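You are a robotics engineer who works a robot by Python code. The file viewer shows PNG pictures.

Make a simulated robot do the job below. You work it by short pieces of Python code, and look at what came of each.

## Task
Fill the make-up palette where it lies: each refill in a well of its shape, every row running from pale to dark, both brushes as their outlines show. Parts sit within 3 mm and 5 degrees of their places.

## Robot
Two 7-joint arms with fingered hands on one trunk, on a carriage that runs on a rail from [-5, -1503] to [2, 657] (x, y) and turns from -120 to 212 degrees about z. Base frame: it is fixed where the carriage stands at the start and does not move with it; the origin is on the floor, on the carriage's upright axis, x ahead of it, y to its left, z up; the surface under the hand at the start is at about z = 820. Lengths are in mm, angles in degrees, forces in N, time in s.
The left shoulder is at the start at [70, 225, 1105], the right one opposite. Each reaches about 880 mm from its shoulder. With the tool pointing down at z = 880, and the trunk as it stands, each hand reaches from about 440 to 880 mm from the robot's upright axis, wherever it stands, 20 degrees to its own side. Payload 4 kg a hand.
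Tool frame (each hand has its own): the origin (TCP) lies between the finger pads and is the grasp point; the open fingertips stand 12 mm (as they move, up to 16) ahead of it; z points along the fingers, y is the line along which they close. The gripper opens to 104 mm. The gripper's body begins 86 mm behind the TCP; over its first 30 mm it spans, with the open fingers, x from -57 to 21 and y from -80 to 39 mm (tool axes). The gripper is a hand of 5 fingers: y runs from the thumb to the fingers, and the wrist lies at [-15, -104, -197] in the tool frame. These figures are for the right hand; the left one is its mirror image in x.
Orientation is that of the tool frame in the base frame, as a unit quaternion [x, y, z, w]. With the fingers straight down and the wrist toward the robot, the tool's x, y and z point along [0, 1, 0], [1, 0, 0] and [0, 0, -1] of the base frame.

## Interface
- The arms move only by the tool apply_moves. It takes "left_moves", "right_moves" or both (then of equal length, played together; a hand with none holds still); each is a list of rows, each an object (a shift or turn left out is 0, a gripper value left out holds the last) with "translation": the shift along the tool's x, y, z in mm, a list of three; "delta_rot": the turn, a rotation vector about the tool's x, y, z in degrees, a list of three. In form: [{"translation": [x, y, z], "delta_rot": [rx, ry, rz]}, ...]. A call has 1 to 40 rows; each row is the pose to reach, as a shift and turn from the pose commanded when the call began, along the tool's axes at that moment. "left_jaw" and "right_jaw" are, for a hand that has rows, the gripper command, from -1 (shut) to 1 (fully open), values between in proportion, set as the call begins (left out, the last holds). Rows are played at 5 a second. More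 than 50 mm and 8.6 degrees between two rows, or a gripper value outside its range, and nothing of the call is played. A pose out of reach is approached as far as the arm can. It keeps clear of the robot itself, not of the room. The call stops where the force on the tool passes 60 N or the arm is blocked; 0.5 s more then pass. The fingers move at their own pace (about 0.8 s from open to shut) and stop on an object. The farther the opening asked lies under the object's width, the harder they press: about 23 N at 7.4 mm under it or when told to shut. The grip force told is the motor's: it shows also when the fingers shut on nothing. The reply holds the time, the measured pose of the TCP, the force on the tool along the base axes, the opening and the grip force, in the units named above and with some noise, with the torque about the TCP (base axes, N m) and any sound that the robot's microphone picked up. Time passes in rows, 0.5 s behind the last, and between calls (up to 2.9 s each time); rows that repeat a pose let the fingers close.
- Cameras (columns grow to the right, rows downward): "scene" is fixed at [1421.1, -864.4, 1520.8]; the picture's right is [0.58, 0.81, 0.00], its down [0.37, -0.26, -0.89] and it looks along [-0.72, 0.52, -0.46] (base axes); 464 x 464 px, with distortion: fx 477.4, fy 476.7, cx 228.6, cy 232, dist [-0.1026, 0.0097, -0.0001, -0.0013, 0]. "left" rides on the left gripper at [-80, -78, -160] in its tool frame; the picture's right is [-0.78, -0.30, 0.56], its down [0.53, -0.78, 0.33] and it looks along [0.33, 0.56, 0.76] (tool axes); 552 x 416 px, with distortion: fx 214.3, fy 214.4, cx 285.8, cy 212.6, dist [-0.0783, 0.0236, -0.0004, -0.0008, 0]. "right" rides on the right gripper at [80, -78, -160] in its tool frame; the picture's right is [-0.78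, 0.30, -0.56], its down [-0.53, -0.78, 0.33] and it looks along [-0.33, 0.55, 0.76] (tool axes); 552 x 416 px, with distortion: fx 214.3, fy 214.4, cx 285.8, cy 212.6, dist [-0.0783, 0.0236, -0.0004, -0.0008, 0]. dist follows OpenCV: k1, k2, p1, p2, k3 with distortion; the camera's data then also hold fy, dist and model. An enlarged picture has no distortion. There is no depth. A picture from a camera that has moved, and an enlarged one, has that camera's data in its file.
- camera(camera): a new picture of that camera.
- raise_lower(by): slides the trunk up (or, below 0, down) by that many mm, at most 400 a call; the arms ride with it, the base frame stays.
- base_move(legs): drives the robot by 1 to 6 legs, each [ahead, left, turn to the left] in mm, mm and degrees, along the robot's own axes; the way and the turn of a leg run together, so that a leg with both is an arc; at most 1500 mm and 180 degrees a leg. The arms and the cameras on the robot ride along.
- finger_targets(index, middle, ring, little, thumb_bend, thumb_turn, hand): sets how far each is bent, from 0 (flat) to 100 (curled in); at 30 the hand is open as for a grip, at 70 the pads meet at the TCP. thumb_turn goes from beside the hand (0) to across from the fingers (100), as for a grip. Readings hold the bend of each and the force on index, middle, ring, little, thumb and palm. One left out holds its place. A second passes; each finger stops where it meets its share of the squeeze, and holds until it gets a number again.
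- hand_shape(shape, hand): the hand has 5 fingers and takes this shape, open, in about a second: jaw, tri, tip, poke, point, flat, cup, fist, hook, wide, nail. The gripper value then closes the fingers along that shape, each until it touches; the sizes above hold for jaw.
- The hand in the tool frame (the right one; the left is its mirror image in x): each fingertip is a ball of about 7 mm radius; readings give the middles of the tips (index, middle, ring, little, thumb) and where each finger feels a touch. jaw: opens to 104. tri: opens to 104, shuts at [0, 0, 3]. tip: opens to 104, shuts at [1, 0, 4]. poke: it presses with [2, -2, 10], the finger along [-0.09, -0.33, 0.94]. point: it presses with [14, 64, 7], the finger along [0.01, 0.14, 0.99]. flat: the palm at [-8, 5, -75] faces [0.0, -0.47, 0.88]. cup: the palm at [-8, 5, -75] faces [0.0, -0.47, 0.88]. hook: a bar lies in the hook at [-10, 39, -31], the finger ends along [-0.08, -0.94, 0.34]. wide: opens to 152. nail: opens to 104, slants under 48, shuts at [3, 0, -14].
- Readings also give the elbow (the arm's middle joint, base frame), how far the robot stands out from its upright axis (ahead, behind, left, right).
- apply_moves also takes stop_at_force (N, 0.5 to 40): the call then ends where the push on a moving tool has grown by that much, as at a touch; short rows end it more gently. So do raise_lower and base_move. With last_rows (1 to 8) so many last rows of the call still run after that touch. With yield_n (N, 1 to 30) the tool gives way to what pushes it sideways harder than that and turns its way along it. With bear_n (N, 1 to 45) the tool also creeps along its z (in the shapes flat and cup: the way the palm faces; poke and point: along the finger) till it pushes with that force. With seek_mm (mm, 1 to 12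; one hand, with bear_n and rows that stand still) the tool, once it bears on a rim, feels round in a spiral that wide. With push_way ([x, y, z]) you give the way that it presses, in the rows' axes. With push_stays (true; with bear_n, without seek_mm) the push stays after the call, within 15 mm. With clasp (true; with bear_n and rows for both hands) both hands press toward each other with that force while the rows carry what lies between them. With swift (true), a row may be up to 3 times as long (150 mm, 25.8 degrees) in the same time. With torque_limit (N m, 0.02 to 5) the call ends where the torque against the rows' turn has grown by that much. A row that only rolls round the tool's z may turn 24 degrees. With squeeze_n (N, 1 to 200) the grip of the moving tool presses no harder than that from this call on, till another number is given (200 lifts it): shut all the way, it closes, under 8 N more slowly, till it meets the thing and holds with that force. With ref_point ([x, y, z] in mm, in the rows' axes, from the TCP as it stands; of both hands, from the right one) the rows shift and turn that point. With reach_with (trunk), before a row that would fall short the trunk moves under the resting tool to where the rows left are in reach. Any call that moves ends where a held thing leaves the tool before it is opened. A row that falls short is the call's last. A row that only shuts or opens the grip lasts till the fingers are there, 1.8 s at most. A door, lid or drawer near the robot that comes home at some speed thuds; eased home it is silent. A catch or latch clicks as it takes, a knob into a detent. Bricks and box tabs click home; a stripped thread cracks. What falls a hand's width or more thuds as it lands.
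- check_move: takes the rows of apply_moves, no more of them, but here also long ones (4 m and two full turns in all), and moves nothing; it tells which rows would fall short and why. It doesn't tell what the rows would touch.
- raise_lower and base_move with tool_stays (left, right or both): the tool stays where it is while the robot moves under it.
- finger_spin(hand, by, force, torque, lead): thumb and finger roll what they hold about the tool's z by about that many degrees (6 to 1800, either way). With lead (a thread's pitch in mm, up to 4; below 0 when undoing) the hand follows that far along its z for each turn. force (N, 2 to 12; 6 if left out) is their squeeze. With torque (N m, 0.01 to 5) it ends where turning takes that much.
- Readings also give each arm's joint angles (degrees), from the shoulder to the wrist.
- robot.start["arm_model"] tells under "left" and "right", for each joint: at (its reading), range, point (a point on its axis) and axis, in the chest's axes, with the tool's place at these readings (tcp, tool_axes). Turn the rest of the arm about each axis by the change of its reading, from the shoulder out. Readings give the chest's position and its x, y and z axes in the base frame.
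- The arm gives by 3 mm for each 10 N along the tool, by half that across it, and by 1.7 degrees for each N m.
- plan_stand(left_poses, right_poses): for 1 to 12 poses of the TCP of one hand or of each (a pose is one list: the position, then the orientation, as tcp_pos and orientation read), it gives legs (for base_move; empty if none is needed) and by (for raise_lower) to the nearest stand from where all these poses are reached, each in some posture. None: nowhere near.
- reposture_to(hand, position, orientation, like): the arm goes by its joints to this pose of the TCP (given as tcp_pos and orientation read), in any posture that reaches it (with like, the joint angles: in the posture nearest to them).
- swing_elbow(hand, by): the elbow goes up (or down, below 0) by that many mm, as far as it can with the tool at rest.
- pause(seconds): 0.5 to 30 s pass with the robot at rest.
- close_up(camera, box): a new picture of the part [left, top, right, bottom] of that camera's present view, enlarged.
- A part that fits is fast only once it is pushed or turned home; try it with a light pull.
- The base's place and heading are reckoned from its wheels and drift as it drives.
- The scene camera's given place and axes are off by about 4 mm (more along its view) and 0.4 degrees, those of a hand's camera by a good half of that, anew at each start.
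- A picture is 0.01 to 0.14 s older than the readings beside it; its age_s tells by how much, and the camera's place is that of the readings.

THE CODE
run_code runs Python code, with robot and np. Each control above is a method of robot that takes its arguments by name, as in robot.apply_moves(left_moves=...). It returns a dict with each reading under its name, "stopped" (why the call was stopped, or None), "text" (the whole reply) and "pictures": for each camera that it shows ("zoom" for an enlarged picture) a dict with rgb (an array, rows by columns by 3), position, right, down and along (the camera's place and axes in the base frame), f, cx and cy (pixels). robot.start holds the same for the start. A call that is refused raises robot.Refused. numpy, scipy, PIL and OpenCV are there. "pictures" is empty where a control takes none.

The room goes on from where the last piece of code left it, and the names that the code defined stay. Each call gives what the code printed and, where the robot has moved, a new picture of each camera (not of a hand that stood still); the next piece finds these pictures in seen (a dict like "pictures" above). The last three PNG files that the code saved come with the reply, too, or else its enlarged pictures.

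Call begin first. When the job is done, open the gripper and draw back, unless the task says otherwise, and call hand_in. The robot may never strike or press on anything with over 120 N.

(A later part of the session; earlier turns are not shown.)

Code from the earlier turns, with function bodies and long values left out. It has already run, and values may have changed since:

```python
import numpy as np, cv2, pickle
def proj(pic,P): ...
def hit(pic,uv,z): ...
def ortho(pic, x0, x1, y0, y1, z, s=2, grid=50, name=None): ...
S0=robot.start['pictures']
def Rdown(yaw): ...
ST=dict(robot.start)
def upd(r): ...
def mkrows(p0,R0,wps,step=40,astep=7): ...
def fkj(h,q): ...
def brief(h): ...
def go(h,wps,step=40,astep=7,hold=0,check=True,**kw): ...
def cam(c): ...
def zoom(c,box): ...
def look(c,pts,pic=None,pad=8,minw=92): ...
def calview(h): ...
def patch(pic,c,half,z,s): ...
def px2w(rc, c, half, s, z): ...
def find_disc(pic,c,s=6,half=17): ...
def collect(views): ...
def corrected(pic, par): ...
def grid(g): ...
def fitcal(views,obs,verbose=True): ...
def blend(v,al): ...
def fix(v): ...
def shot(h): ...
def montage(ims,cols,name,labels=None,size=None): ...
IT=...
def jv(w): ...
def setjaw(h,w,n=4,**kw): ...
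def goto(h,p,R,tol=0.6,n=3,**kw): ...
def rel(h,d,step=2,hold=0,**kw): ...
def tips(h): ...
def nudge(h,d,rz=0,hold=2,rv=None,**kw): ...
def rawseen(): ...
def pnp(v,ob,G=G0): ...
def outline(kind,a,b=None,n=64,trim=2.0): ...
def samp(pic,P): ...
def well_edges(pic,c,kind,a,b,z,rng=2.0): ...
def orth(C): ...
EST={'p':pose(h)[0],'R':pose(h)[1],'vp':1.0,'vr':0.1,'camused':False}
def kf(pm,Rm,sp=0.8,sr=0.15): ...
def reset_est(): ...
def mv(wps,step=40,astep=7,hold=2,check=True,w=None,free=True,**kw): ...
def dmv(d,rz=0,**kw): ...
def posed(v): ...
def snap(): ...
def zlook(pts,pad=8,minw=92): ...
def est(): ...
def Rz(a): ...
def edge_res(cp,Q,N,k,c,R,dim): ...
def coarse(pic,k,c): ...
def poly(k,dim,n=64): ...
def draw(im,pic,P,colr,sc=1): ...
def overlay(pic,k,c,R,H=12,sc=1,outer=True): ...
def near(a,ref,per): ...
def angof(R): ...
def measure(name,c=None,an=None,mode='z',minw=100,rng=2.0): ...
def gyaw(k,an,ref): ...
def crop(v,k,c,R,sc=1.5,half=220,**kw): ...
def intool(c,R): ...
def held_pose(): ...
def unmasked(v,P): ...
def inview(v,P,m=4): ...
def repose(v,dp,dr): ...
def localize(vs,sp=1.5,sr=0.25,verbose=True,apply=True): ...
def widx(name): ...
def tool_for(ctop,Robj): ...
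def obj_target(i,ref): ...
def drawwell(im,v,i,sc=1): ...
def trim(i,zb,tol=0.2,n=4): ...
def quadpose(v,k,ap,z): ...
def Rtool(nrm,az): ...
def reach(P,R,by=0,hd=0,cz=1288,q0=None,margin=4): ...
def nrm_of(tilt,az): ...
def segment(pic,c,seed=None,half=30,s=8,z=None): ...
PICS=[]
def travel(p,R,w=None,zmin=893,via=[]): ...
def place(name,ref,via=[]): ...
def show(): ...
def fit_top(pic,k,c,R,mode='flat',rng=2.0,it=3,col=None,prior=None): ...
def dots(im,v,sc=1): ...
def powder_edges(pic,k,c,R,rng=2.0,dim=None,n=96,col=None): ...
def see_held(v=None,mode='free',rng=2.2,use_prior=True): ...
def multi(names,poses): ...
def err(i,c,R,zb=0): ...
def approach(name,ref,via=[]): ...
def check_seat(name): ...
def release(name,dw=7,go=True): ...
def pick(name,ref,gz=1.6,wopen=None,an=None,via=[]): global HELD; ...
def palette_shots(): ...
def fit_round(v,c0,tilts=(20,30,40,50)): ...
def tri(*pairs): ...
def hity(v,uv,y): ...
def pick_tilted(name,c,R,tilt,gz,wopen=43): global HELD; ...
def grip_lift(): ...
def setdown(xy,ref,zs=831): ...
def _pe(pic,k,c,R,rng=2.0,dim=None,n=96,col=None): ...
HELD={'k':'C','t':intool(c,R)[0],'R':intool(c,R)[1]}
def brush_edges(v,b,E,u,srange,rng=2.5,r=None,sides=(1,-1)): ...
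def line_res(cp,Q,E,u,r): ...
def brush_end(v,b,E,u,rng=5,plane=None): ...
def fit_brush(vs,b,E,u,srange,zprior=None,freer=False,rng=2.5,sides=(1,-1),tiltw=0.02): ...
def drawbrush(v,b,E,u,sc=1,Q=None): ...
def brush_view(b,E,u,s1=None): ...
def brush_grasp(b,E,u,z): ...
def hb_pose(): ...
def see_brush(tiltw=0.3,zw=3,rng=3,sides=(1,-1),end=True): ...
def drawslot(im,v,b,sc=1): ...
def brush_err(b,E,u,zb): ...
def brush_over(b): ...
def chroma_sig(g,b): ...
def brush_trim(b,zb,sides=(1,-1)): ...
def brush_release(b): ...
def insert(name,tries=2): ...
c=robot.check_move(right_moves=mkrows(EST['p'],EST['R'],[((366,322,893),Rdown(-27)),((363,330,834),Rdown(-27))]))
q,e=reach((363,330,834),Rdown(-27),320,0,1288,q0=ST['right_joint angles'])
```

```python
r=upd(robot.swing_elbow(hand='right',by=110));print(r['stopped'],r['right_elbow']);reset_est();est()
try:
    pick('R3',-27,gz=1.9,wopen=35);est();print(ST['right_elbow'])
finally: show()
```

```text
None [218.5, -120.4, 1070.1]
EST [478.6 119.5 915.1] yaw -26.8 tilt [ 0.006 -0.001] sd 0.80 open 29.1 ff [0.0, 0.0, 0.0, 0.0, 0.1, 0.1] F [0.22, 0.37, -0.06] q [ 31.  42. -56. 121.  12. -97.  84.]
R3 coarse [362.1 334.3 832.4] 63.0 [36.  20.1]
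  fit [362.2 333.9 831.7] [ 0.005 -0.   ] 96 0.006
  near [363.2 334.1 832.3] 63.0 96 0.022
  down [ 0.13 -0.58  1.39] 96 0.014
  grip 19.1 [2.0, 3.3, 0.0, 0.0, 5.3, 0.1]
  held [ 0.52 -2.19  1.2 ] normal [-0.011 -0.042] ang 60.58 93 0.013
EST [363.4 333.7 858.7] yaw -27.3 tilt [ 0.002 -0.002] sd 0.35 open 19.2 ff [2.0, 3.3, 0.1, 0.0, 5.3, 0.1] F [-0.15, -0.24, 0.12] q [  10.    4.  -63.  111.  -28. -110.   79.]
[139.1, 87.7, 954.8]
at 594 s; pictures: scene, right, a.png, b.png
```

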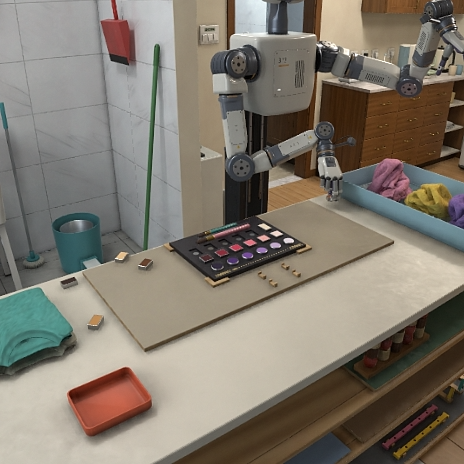

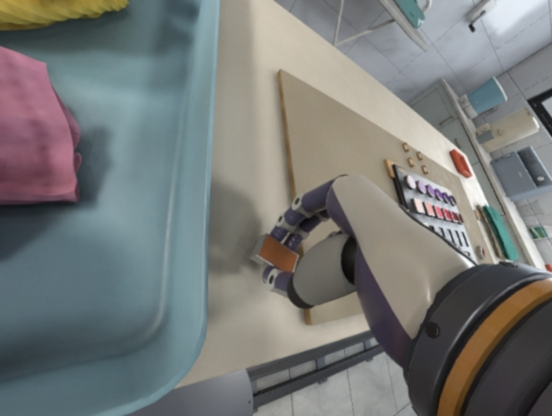

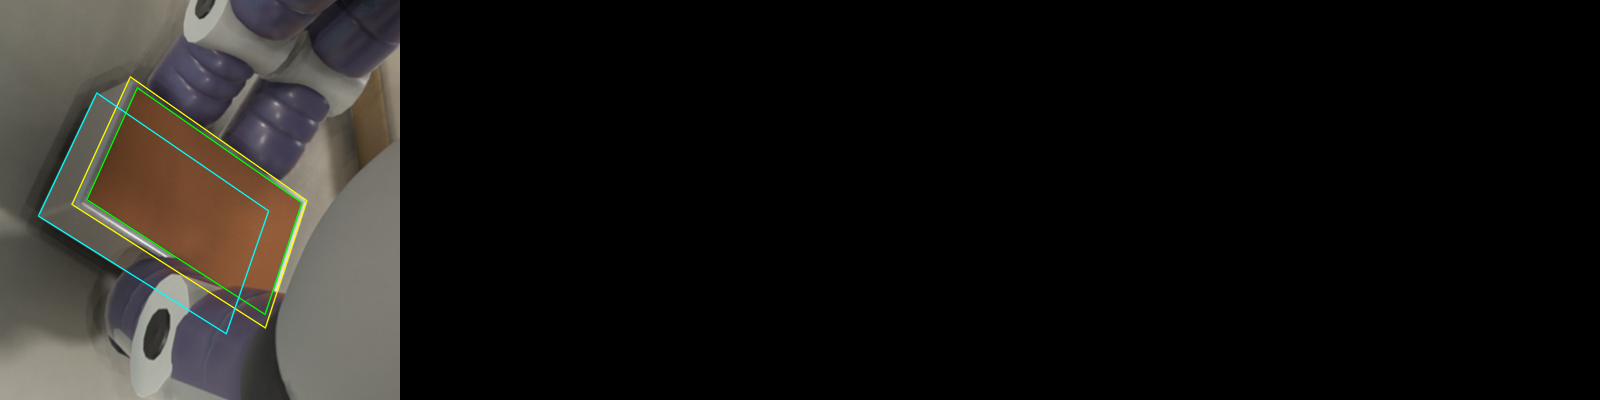

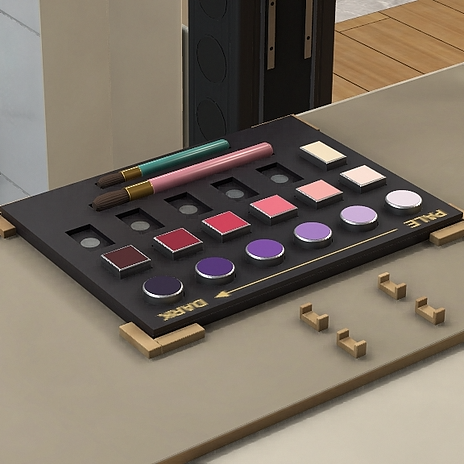

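```python
try:
    mv([(EST['p']+[0,-5,42],None),((470,130,905),Rdown(-10)),((470,-50,905),Rdown(40))],step=30,astep=6,hold=0);est();print(ST['right_elbow'])
    place('R3',90)
finally: show()
```

```text
EST [470.4 -51.1 904.9] yaw 40.1 tilt [ 0.    -0.004] sd 0.76 open 19.3 ff [1.4, 3.3, 0.0, 0.0, 4.8, 0.0] F [-0.15, -0.24, 0.12] q [  6.  72. -24. 104.  84. -44. -27.]
[102.7, -225.1, 1176.9]
loc discs 3 edges 13 dx [-0.55 -0.42  0.52  0.05  0.08 -0.04] sd [0.07 0.09 0.16] res 0.15
  held [ 0.21 -2.18  1.58] normal [0.016 0.03 ] ang 179.92 93 0.012
loc discs 1 edges 10 dx [ 0.57  0.64 -0.59 -0.07 -0.13  0.01] sd [0.08 0.07 0.25] res 0.14
  held [ 0.38 -2.79  1.55] normal [-0.028 -0.01 ] ang 178.93 92 0.012
  err [ 0.95  0.21 -0.27] da -0.96
  held [ 0.32 -2.74  1.34] normal [-0.028 -0.006] ang -179.76 92 0.011
  err [-0.4  -0.12  0.76] da 0.35
STOPPED stopped in row 7 (right hand): the force on the tool changed by as much as was asked; the commanded pose now l
  held [ 0.09 -2.35  1.64] normal [-0.003  0.011] ang -179.13 92 0.008
  in [ 0.46 -0.02 -2.29] da 0.99 [-0.1, 0.21, -0.14] [2.0, 3.0, 0.0, 0.0, 5.3, 0.0]
loc discs 3 edges 12 dx [-0.71  0.15 -0.3   0.1   0.04 -0.02] sd [0.08 0.08 0.11] res 0.15
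R3 seat [0.41 0.13 8.02] normal [0.002 0.   ] ang 0.58 96 0.007
R3 SEATED [0.3 0. ]
at 610 s; pictures: scene, right, a.png, b.png
```

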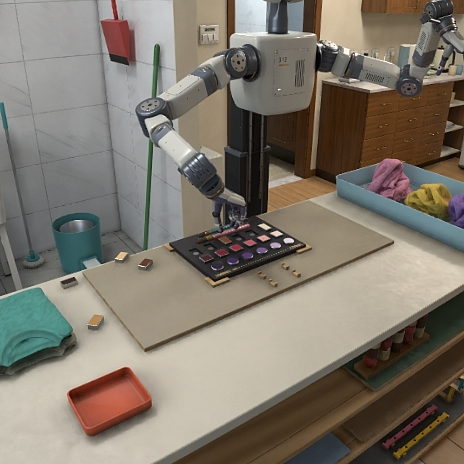

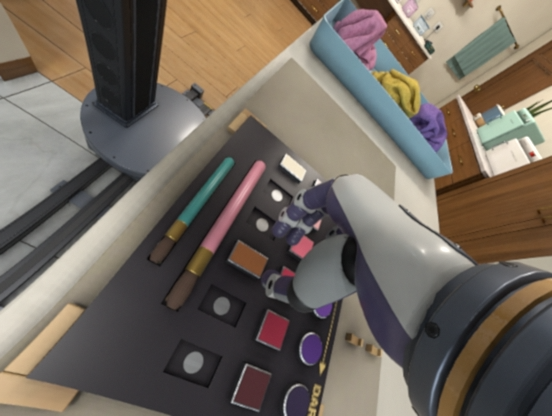

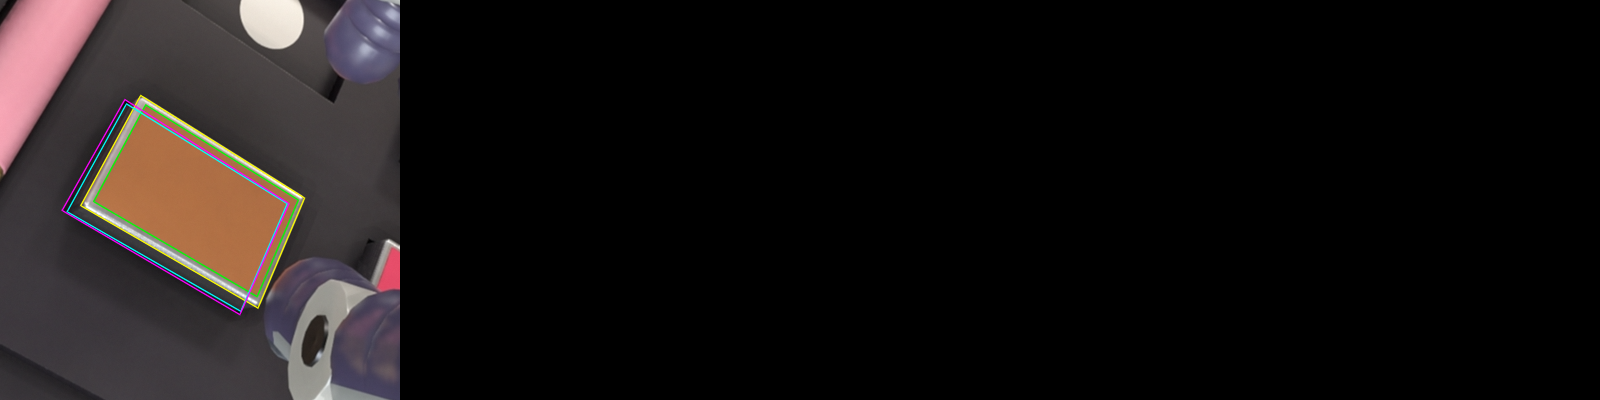

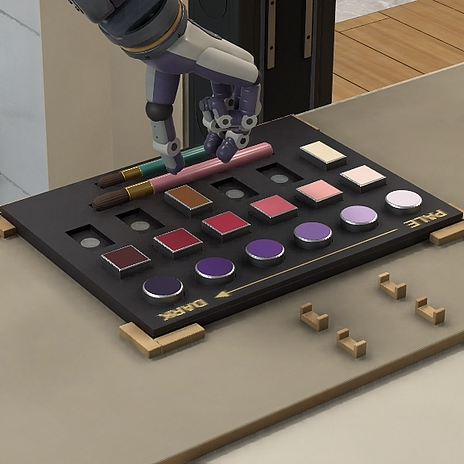

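```python
print('floor pts',hit(S0['scene'],[(85,275),(30,268),(125,228),(145,250)],0).round())
T={'R1':([298,-442,846],[50]),'R2':([520,-602,834],[45]),'R4':([373,-400,846],[36]),'R5':([322,-598,834],[0]),'w1':([406,-60,860],[90]),'w2':([406,-110,860],[90]),'w4':([406,-210,860],[90]),'w5':([406,-260,860],[90])}
for by in (0,-60):
    for nm,(p,ys) in T.items():
        q,e=reach(np.array(p),Rdown(ys[0]),by,0,1288,q0=[45,70,-70,100,60,-40,10],margin=6);print(by,nm,round(e),q.round(),(fkj('right',q)[3][3]+[0,by,1288]).round())
mv([(EST['p']+[0,0,30],None),((480,-60,960),Rdown(50))]);est()
r=upd(robot.base_move(legs=[[0,-340,0]]));print(r['stopped'],r['robot x, y, heading'],r['chest position']);reset_est();est()
mv([((470,-230,925),Rdown(40))]);est();print(ST['right_elbow'])
V=localize(palette_shots(),sp=4,sr=0.5)
```

```text
floor pts [[-1031.  -174.     0.]
 [-1306.  -429.     0.]
 [-1472.   288.     0.]
 [-1099.   260.     0.]]
0 R1 0 [  41.   97.  -95.  106.  153.  -20. -104.] [  56. -565. 1302.]
0 R2 0 [ 48.  55. -59.  23. 126. -67. -98.] [ 233. -493. 1156.]
0 R4 0 [ 31.  89. -78. 109.  95. -11. -31.] [  87. -565. 1268.]
0 R5 0 [ 23.  97. -84.  92.  59.   9.  32.] [  63. -565. 1308.]
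0 w1 0 [ 50.  43. -81. 107.  76. -48. -34.] [ 273. -442. 1121.]
0 w2 0 [ 49.  50. -80. 108.  83. -47. -43.] [ 248. -473. 1137.]
0 w4 0 [ 46.  62. -76. 106.  97. -48. -62.] [ 199. -517. 1170.]
0 w5 0 [ 44.  67. -74. 103. 105. -50. -72.] [ 178. -531. 1184.]
-60 R1 0 [ 34.  95. -88. 115. 131. -11. -81.] [  67. -626. 1294.]
-60 R2 0 [ 41.  64. -61.  51. 126. -54. -84.] [ 186. -582. 1168.]
-60 R4 0 [ 29.  85. -75. 116.  50. -16.  14.] [  99. -622. 1247.]
-60 R5 0 [  74.  100. -128.  103.   -4.   -5.   88.] [  26. -623. 1288.]
-60 w1 0 [ 51.  34. -82. 104.  70. -50. -26.] [ 299. -457. 1103.]
-60 w2 0 [ 50.  41. -81. 107.  75. -48. -33.] [ 277. -495. 1117.]
-60 w4 0 [ 48.  55. -79. 108.  88. -47. -50.] [ 228. -553. 1150.]
-60 w5 0 [ 46.  61. -77. 106.  96. -48. -60.] [ 204. -574. 1166.]
EST [480.8 -60.1 960.1] yaw 50.0 tilt [-0.002  0.002] sd 0.64 open 31.7 ff [0.0, 0.0, 0.0, 0.0, 0.0, 0.0] F [0.23, 0.15, 0.63] q [ 13.  72. -21. 101.  95. -56. -41.]
None [0.1, -22.5, 0.5] [0.0, -16.3, 1289.3]
EST [ 480.8 -393.3  960.9] yaw 50.5 tilt [0.004 0.005] sd 0.80 open 31.7 ff [0.0, 0.1, 0.0, 0.0, 0.1, 0.0] F [0.23, 0.15, 0.63] q [ 12.  73. -21. 101.  95. -55. -41.]
EST [ 468.8 -231.   925. ] yaw 39.8 tilt [-0.     0.003] sd 0.66 open 31.7 ff [0.1, 0.0, 0.0, 0.0, 0.1, 0.1] F [0.03, 0.01, 0.2] q [ 18.  55. -33. 118.  54. -59.   3.]
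[148.9, -512.4, 1099.7]
loc discs 5 edges 19 dx [ 0.25  0.09 -0.48  0.1   0.25 -0.01] sd [0.09 0.07 0.15] res 0.16
at 616 s; pictures: scene, right, left, 1616_zoom.png, 1617_zoom.png, 1618_zoom.png
```

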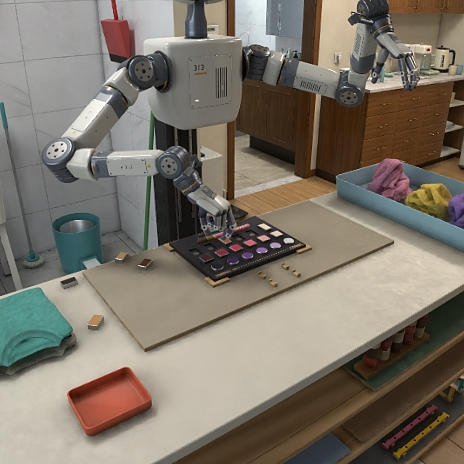

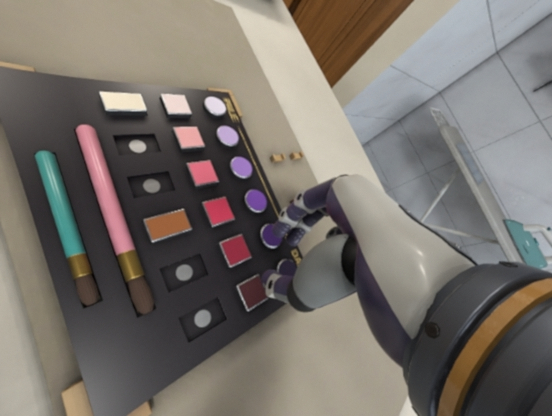

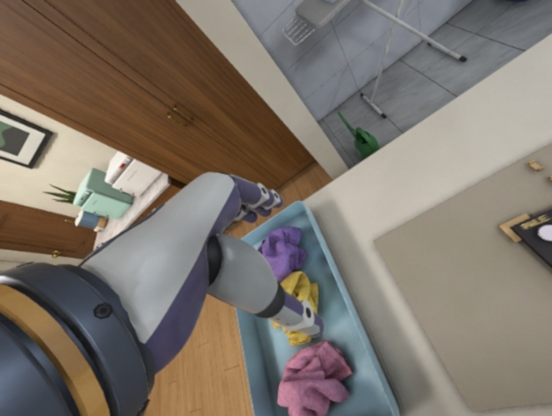

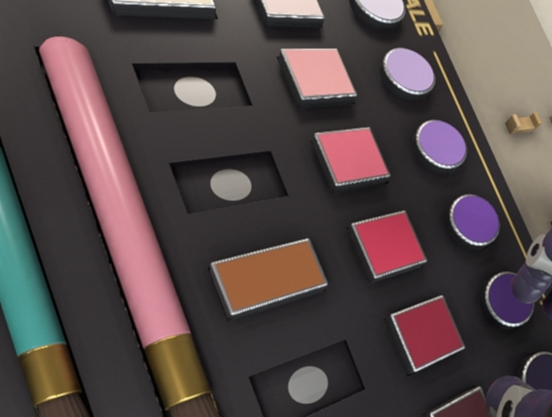

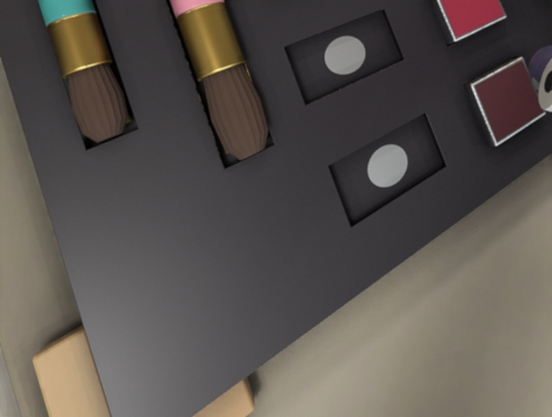

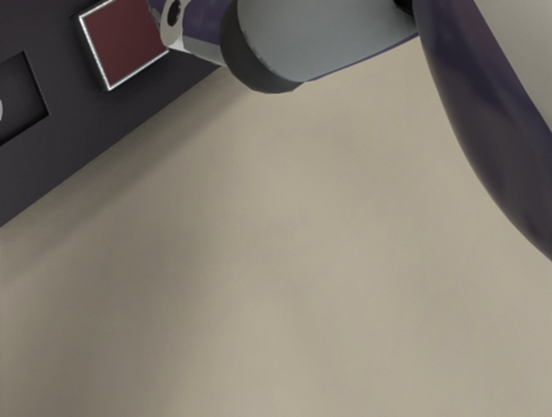

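```python
IT['R1']=[298,-442,844.4]
try:
    pick('R1',45,gz=1.9,wopen=35);est()
finally: show()
```

```text
R1 coarse [ 298.9 -437.3  844.4] -49.9 [36.4 20.3]
  fit [ 298.4 -437.3  845.7] [ 0.    -0.007] 96 0.009
  near [ 299.  -437.5  845.4] -50.0 96 0.012
  down [-0.14 -0.61  2.6 ] 96 0.015
  grip 21.3 [2.1, 2.3, 0.1, 0.0, 4.4, 0.1]
  held [ 0.06 -1.49  1.39] normal [-0.005 -0.004] ang -50.77 93 0.011
EST [ 299.5 -438.1  871.9] yaw 40.2 tilt [0.001 0.004] sd 0.35 open 21.3 ff [2.0, 2.3, 0.0, 0.0, 4.3, 0.0] F [-0.21, 0.28, -0.26] q [ 40. 102. -94. 116. 144. -11. -87.]
at 627 s; pictures: scene, right, a.png, b.png
```

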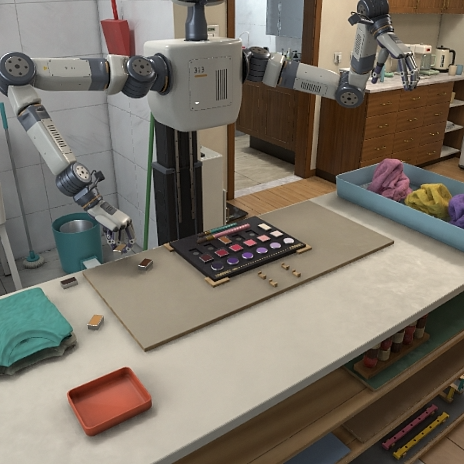

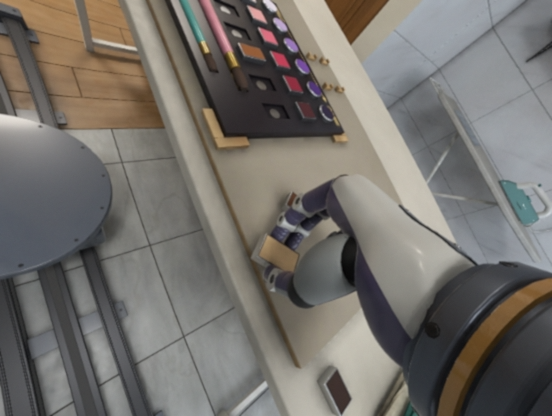

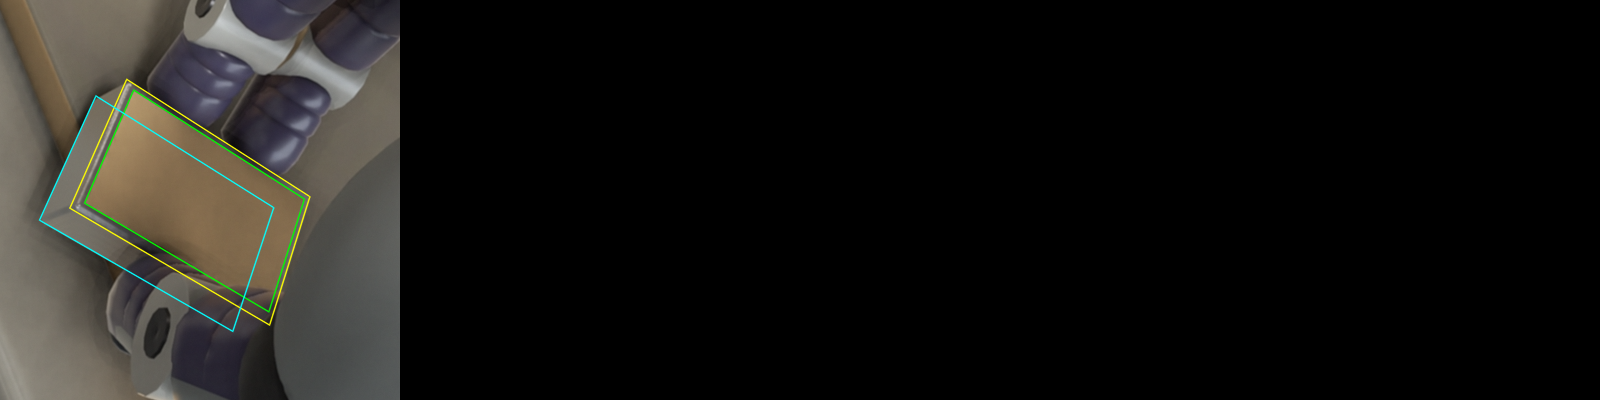

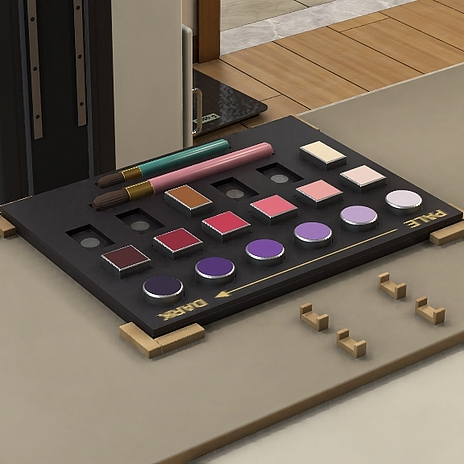

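```python
try:
    place('R1',90,via=[((410,-330,902),Rdown(60))])
finally: show()
```

```text
loc discs 2 edges 10 dx [-0.8   0.06  0.5  -0.09  0.32 -0.06] sd [0.08 0.1  0.27] res 0.10
  held [ 0.37 -1.48  1.06] normal [0.003 0.015] ang -0.88 93 0.008
loc discs 0 edges 9 dx [1.01 0.32 0.37 0.22 0.08 0.09] sd [0.12 0.07 0.31] res 0.10
  held [ 0.32 -1.42  1.16] normal [0.002 0.004] ang 0.06 93 0.011
  err [1.24 0.48 0.81] da 0.17
  held [ 0.31 -1.4   1.18] normal [0.002 0.004] ang 0.04 93 0.009
  err [-0.21  0.14 -0.24] da 0.15
STOPPED stopped in row 8 (right hand): the force on the tool changed by as much as was asked; the commanded pose now l
  held [ 0.36 -1.43  1.14] normal [0.    0.009] ang -0.12 93 0.010
  in [ 0.08  0.15 -1.77] da -0.01 [0.14, -0.07, 0.28] [2.3, 2.3, 0.0, 0.0, 5.2, 0.0]
loc discs 2 edges 10 dx [-0.11  0.8   0.33 -0.06  0.11 -0.04] sd [0.08 0.13 0.24] res 0.11
R1 seat [0.38 0.14 9.05] normal [ 0.008 -0.   ] ang -0.19 96 0.005
R1 SEATED [0.61 0.41]
at 640 s; pictures: scene, right, a.png, b.png
```

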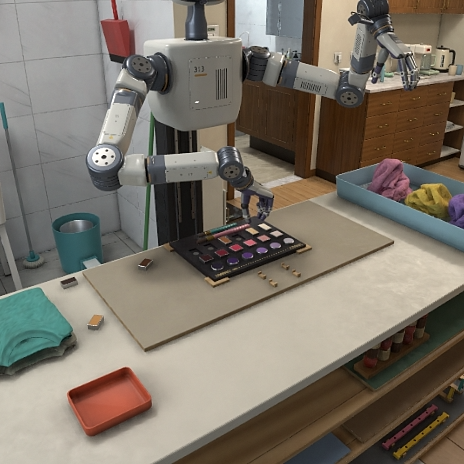

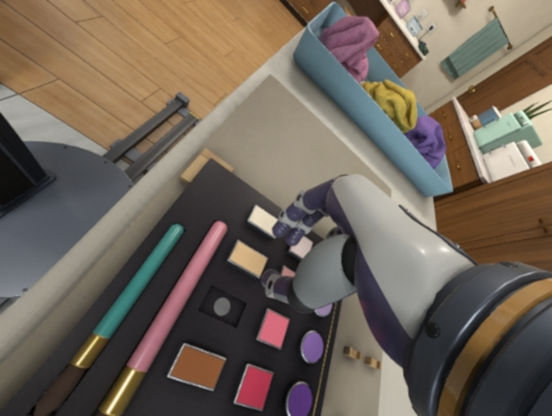

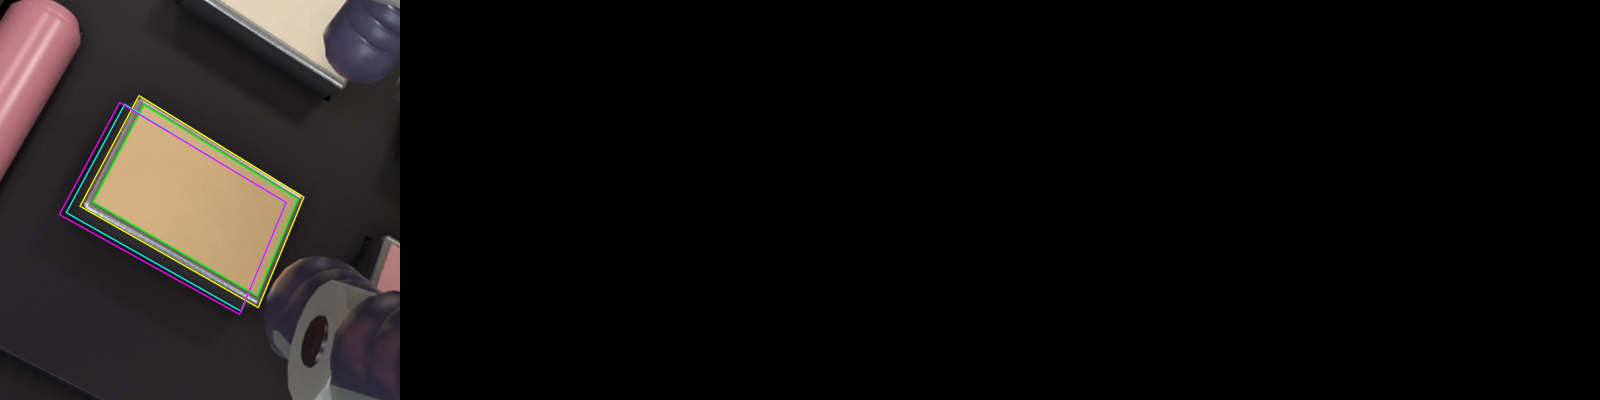

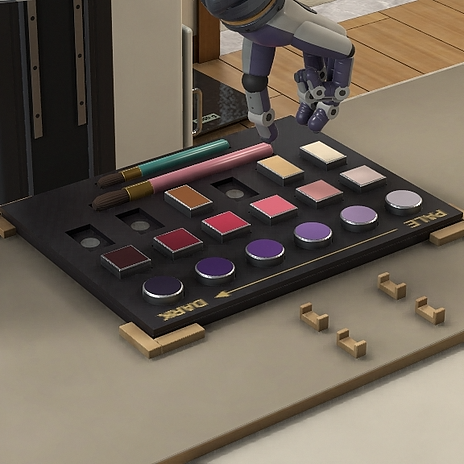

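```python
IT['R2']=[520,-601,832.4]
try:
    travel((500,-520,915),Rdown(45),via=[((430,-250,905),Rdown(65))])
    s=snap();a=look('scene',[[520,-680,850],[330,-680,850]],pad=20)
    print(tri((s,proj(s,np.array([520,-601,832.4]))),(a,proj(a,np.array([520,-601,832.4])))))
    montage([s['rgb'],a['rgb']],2,'c.png')
    ortho(s,280,640,-760,-520,860,2,name='d.png')
finally: pass
```

```text
[ 519.96304562 -600.99434601  832.4600846 ]
at 643 s; pictures: scene, right, c.png, d.png
```

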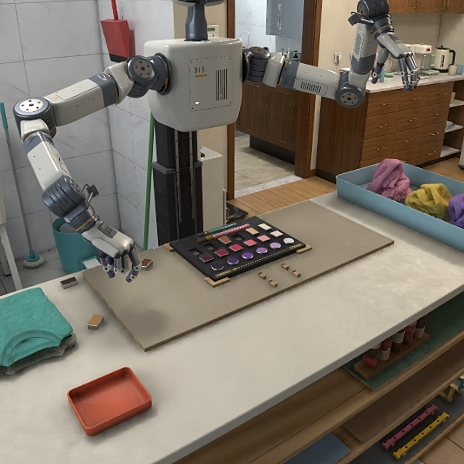

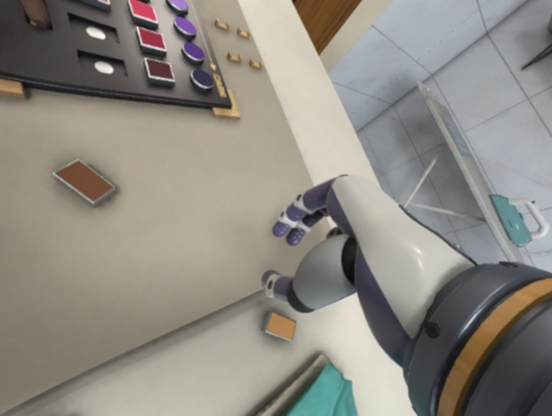

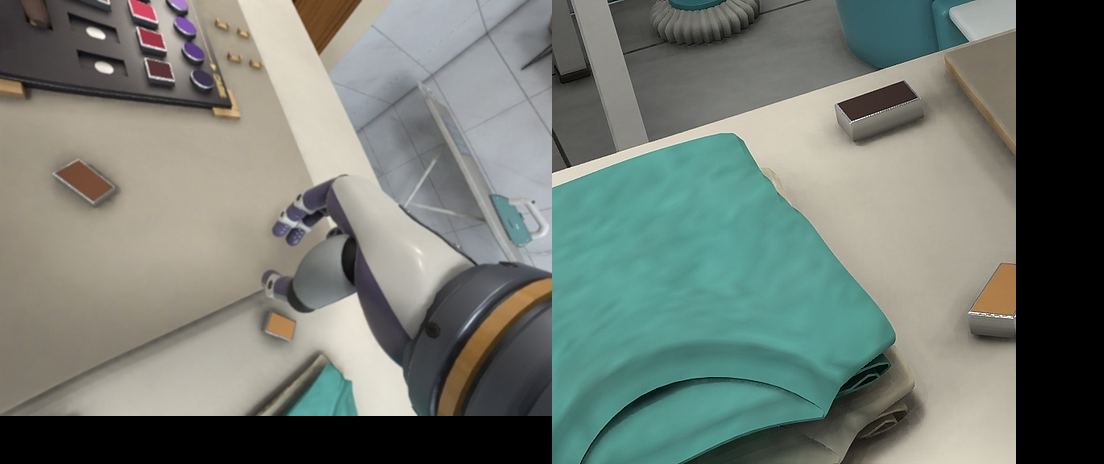

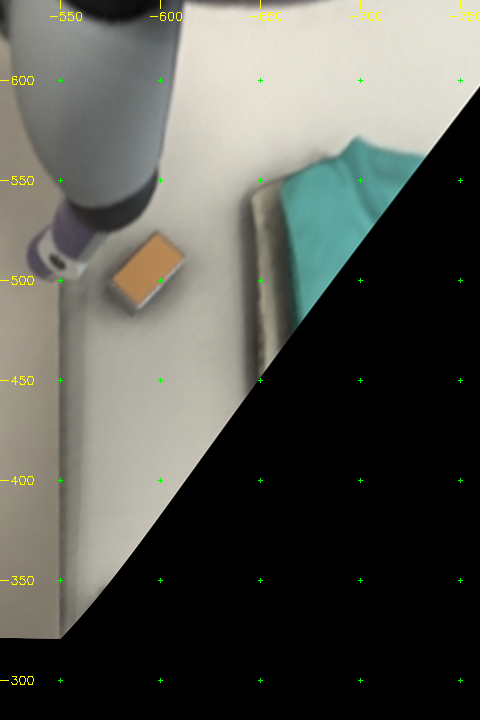

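```python
try:
    pick('R2',42,gz=2.1,wopen=35);est()
    place('R2',90,via=[((440,-330,902),Rdown(60))])
finally: show()
```

```text
R2 coarse [ 520.3 -604.6  832.4] -44.1 [36.2 20.1]
  fit [ 520.3 -604.6  832.3] [0.002 0.001] 95 0.010
  near [ 520.3 -604.5  832.6] -44.0 96 0.015
  down [0.6  0.15 2.03] 96 0.010
  grip 20.3 [1.9, 2.7, 0.0, 0.1, 4.7, 0.1]
  held [ 1.14 -1.32  1.64] normal [0.014 0.003] ang -45.95 93 0.008
EST [ 521.7 -604.5  859.5] yaw 46.1 tilt [ 0.002 -0.005] sd 0.35 open 20.3 ff [2.0, 2.7, 0.0, 0.1, 4.7, 0.0] F [0.01, 0.77, -0.01] q [ 42.  61. -49.  39. 118. -66. -89.]
loc discs 1 edges 13 dx [-0.99  0.17  1.22  0.14  0.11 -0.04] sd [0.07 0.09 0.16] res 0.10
  held [ 0.58 -0.96  2.  ] normal [0.056 0.033] ang -0.56 93 0.007
  levelling
loc discs 1 edges 9 dx [-0.12  0.35  0.45  0.02  0.05 -0.02] sd [0.1  0.05 0.25] res 0.11
  held [ 0.65 -1.38  1.6 ] normal [-0.     0.001] ang -0.46 93 0.007
  err [-0.02  0.07  1.29] da -0.34
STOPPED stopped in row 7 (right hand): the force on the tool changed by as much as was asked; the commanded pose now l
  held [ 0.54 -1.61  1.53] normal [ 0.001 -0.003] ang 1.05 93 0.010
  in [ 0.15 -0.44 -1.32] da 1.16 [-0.23, 0.16, 0.22] [2.1, 2.5, 0.1, 0.1, 4.6, 0.0]
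loc discs 1 edges 11 dx [-0.6  -0.03  0.05  0.13  0.08 -0.01] sd [0.07 0.09 0.12] res 0.10
R2 seat [ 0.4  -0.29  8.76] normal [ 0.005 -0.003] ang 1.00 96 0.006
R2 SEATED [ 0.54 -0.12]
at 665 s; pictures: scene, right, a.png, b.png
```

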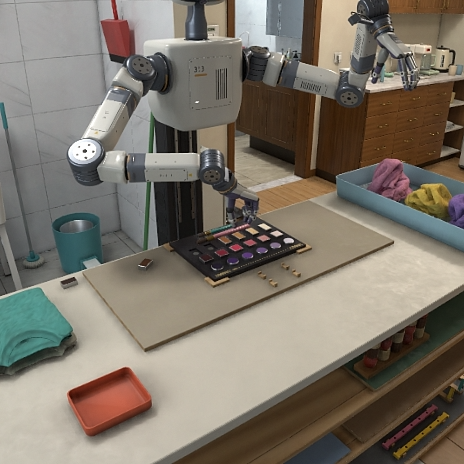

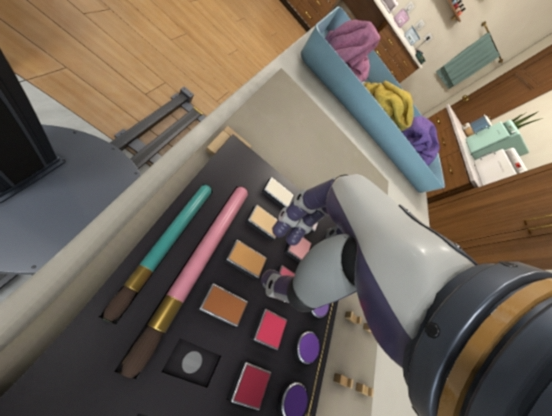

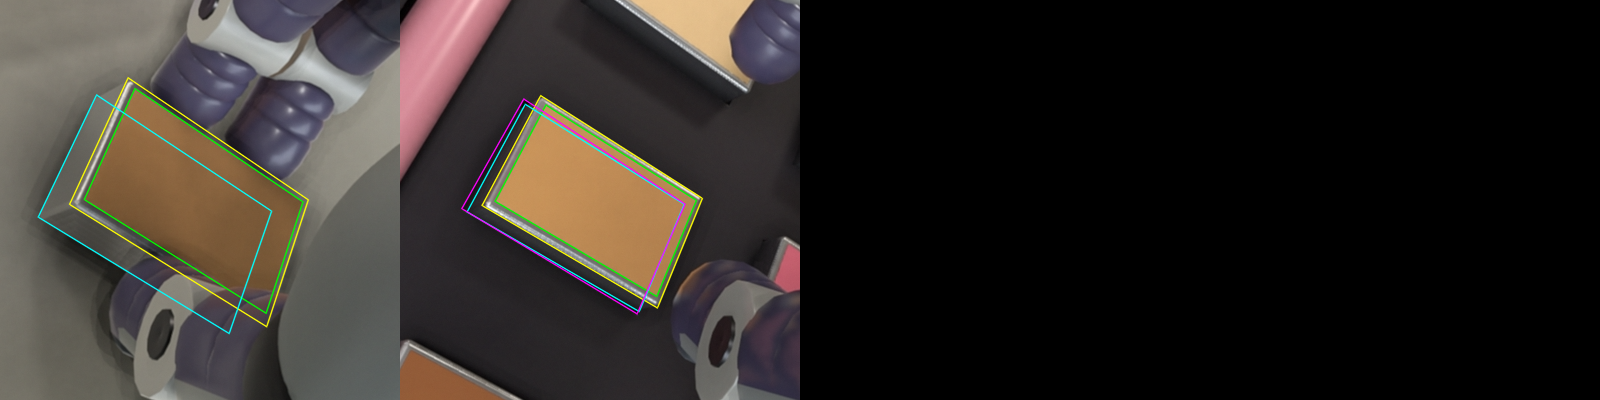

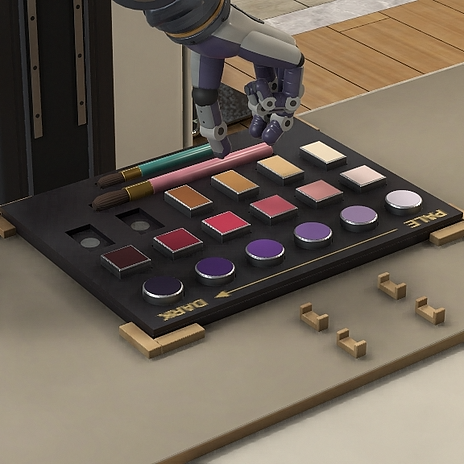

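```python
IT['R4']=[372.7,-400,844.4]
try:
    pick('R4',36,gz=2.1,wopen=36,via=[((430,-300,905),Rdown(60))]);est()
    place('R4',90)
finally: show()
```

```text
R4 coarse [ 372.6 -400.7  844.4] -54.3 [36.3 20.3]
  fit [ 373.  -400.8  843.4] [0.001 0.004] 96 0.009
  near [ 373.3 -400.7  844.5] -54.3 96 0.014
  down [ 0.51 -0.22  2.7 ] 96 0.022
  grip 18.8 [3.0, 2.4, 0.0, 0.0, 5.3, 0.0]
  held [ 0.77 -1.09  1.38] normal [0.028 0.01 ] ang -53.32 94 0.013
EST [ 373.8 -400.3  871.1] yaw 35.6 tilt [ 0.005 -0.001] sd 0.35 open 18.3 ff [2.8, 2.4, 0.0, 0.1, 5.3, 0.0] F [-0.02, 0.12, 0.01] q [ 18.  92. -63. 115.  79. -12. -13.]
loc discs 2 edges 6 dx [-0.47 -0.93 -0.08  0.12 -0.08 -0.03] sd [0.09 0.1  0.26] res 0.13
  held [ 0.58 -1.29  1.41] normal [-0.005  0.021] ang -0.87 94 0.015
loc discs 0 edges 4 dx [-0.23  0.13 -0.07 -0.    0.01  0.17] sd [0.18 0.1  0.36] res 0.11
  held [ 0.59 -1.31  1.38] normal [-0.004  0.022] ang 0.10 94 0.010
  err [-0.01 -0.03  0.46] da 0.22
STOPPED stopped in row 9 (right hand): the force on the tool changed by as much as was asked; the commanded pose now l
  held [ 0.83 -2.02  0.85] normal [ 0.001 -0.   ] ang 0.22 95 0.010
  in [-0.19 -0.29 -1.49] da 0.33 [-0.03, 0.32, 0.76] [2.9, 2.4, 0.0, 0.0, 5.7, 0.0]
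loc discs 2 edges 8 dx [-0.34 -0.26 -0.16  0.17 -0.1   0.04] sd [0.11 0.09 0.2 ] res 0.14
R4 seat [ 0.1  -0.01  7.45] normal [-0.002  0.002] ang -0.39 96 0.005
R4 SEATED [-0.2  -0.34]
at 687 s; pictures: scene, right, a.png, b.png
```

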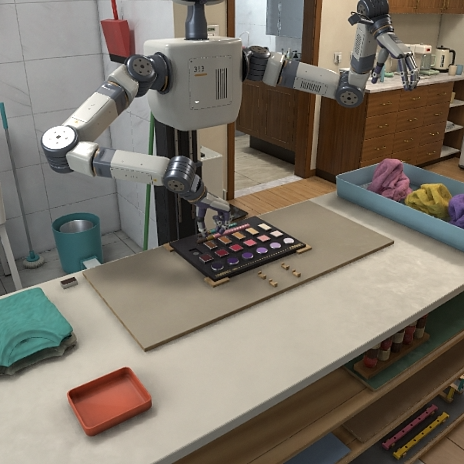

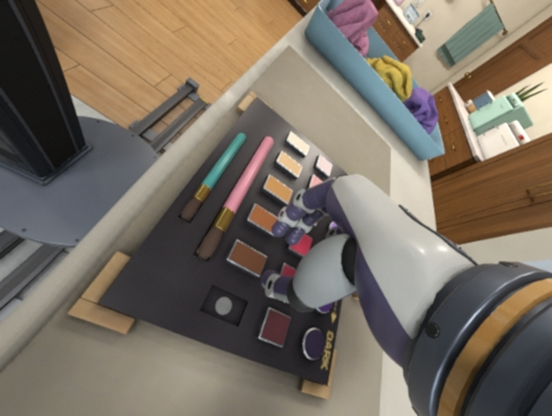

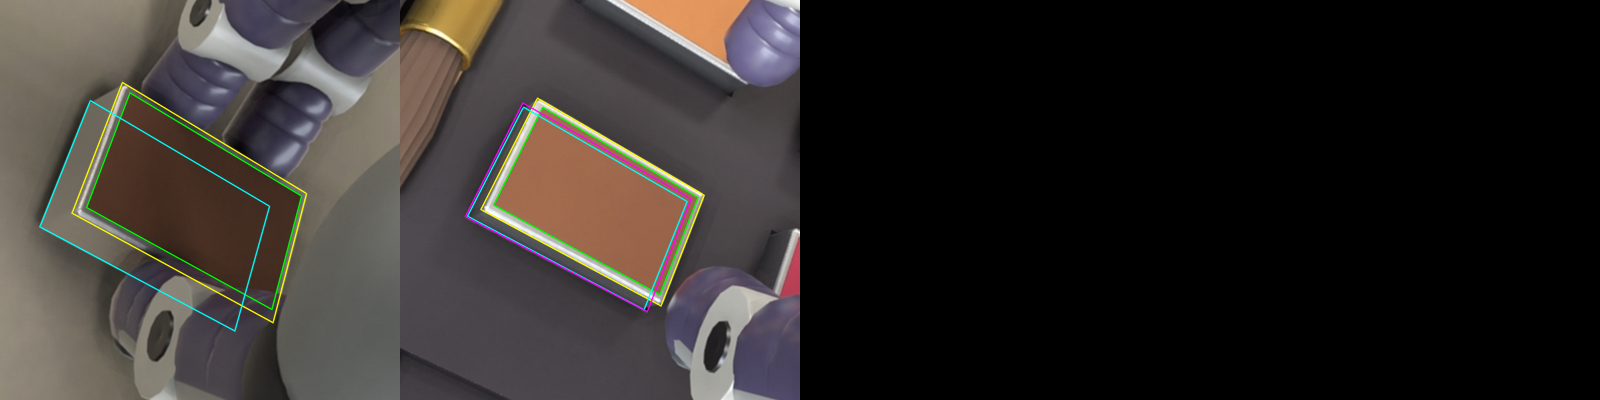

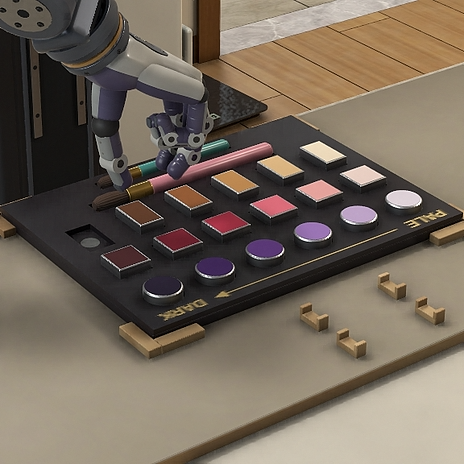

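```python
def palette_shots():
    s=snap()
    return [posed(zoom('right',b)) for b in ([200,135,340,240],[50,250,270,416],[215,280,395,416])]
IT['R5']=[322,-599,832.4]
try:
    pick('R5',2,gz=2.1,wopen=36,via=[((400,-450,905),Rdown(40))]);est()
finally: show()
```

```text
R5 coarse [ 322.2 -600.6  832.4] -87.3 [36.3 20.3]
  fit [ 321.5 -600.   834.6] [0.028 0.003] 96 0.015
  near [ 322.2 -599.7  833.5] -87.3 90 0.015
  down [ 0.12 -0.58  2.83] 95 0.016
  grip 19.3 [3.0, 2.8, 0.1, 0.0, 5.7, 0.1]
  held [-0.19 -1.19  1.17] normal [ 0.004 -0.007] ang -88.36 92 0.007
EST [ 322.6 -600.2  860. ] yaw 2.7 tilt [0.002 0.001] sd 0.35 open 19.3 ff [3.0, 2.8, 0.1, 0.0, 5.7, 0.0] F [-0.02, 0.05, -0.58] q [  71.  103. -120.   97.  143.   -7.  -62.]
at 699 s; pictures: scene, right, a.png, b.png
```

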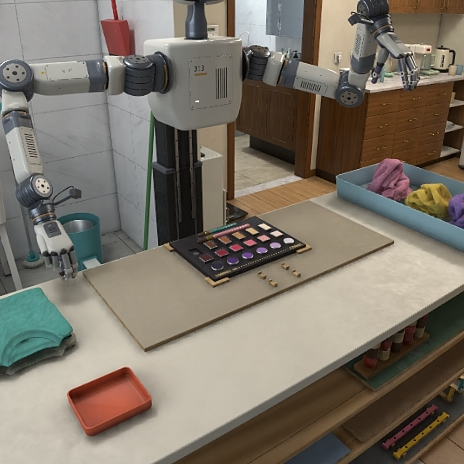

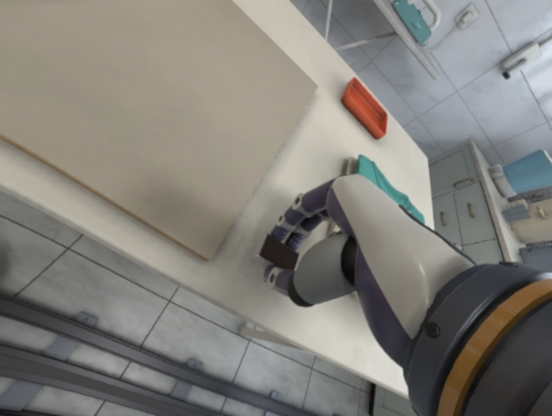

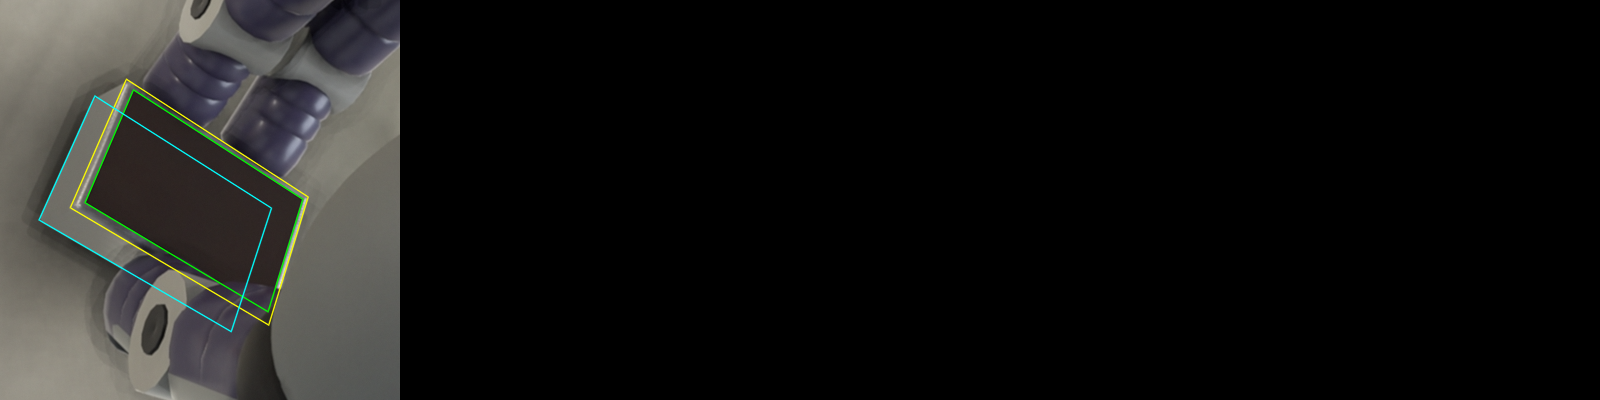

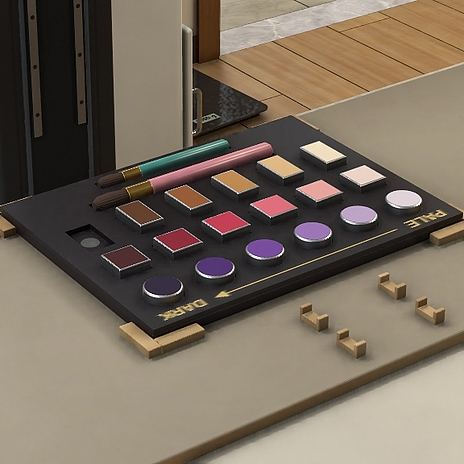

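```python
try:
    approach('R5',90,via=[((400,-450,902),Rdown(40))])
    localize(palette_shots(),sp=0.8,sr=0.15)
    v,c,R=see_held();im=dots(overlay(v,'R',c,R,H=13.3),v);drawwell(im,v,17);PICS.append(im[8:408,76:476]);PICS.append(np.clip(v['rgb'][8:408,76:476]*2.0,0,255).astype(np.uint8));print(err(17,c,R));est()
finally: show()
```

```text
loc discs 0 edges 5 dx [-0.78  0.13 -0.38  0.06  0.02 -0.05] sd [0.26 0.21 0.29] res 0.31
  held [-0.36 -1.23  1.04] normal [0.007 0.004] ang 0.76 92 0.005
loc discs 0 edges 3 dx [-0.44 -1.18 -0.02 -0.06 -0.07  0.07] sd [0.29 0.56 0.61] res 0.31
  held [-0.29 -1.34  0.92] normal [0.01  0.005] ang 0.11 92 0.006
(array([-0.45513003, -1.4141776 ,  2.45142289]), np.float64(0.22540050013196833))
EST [ 405.1 -259.4  863.4] yaw 90.1 tilt [ 0.002 -0.003] sd 0.14 open 19.3 ff [2.9, 2.8, 0.0, 0.1, 5.7, 0.1] F [0.01, -0.51, -0.11] q [ 55.  67. -87. 105. 106. -45. -70.]
at 705 s; pictures: scene, right, a.png, b.png
```

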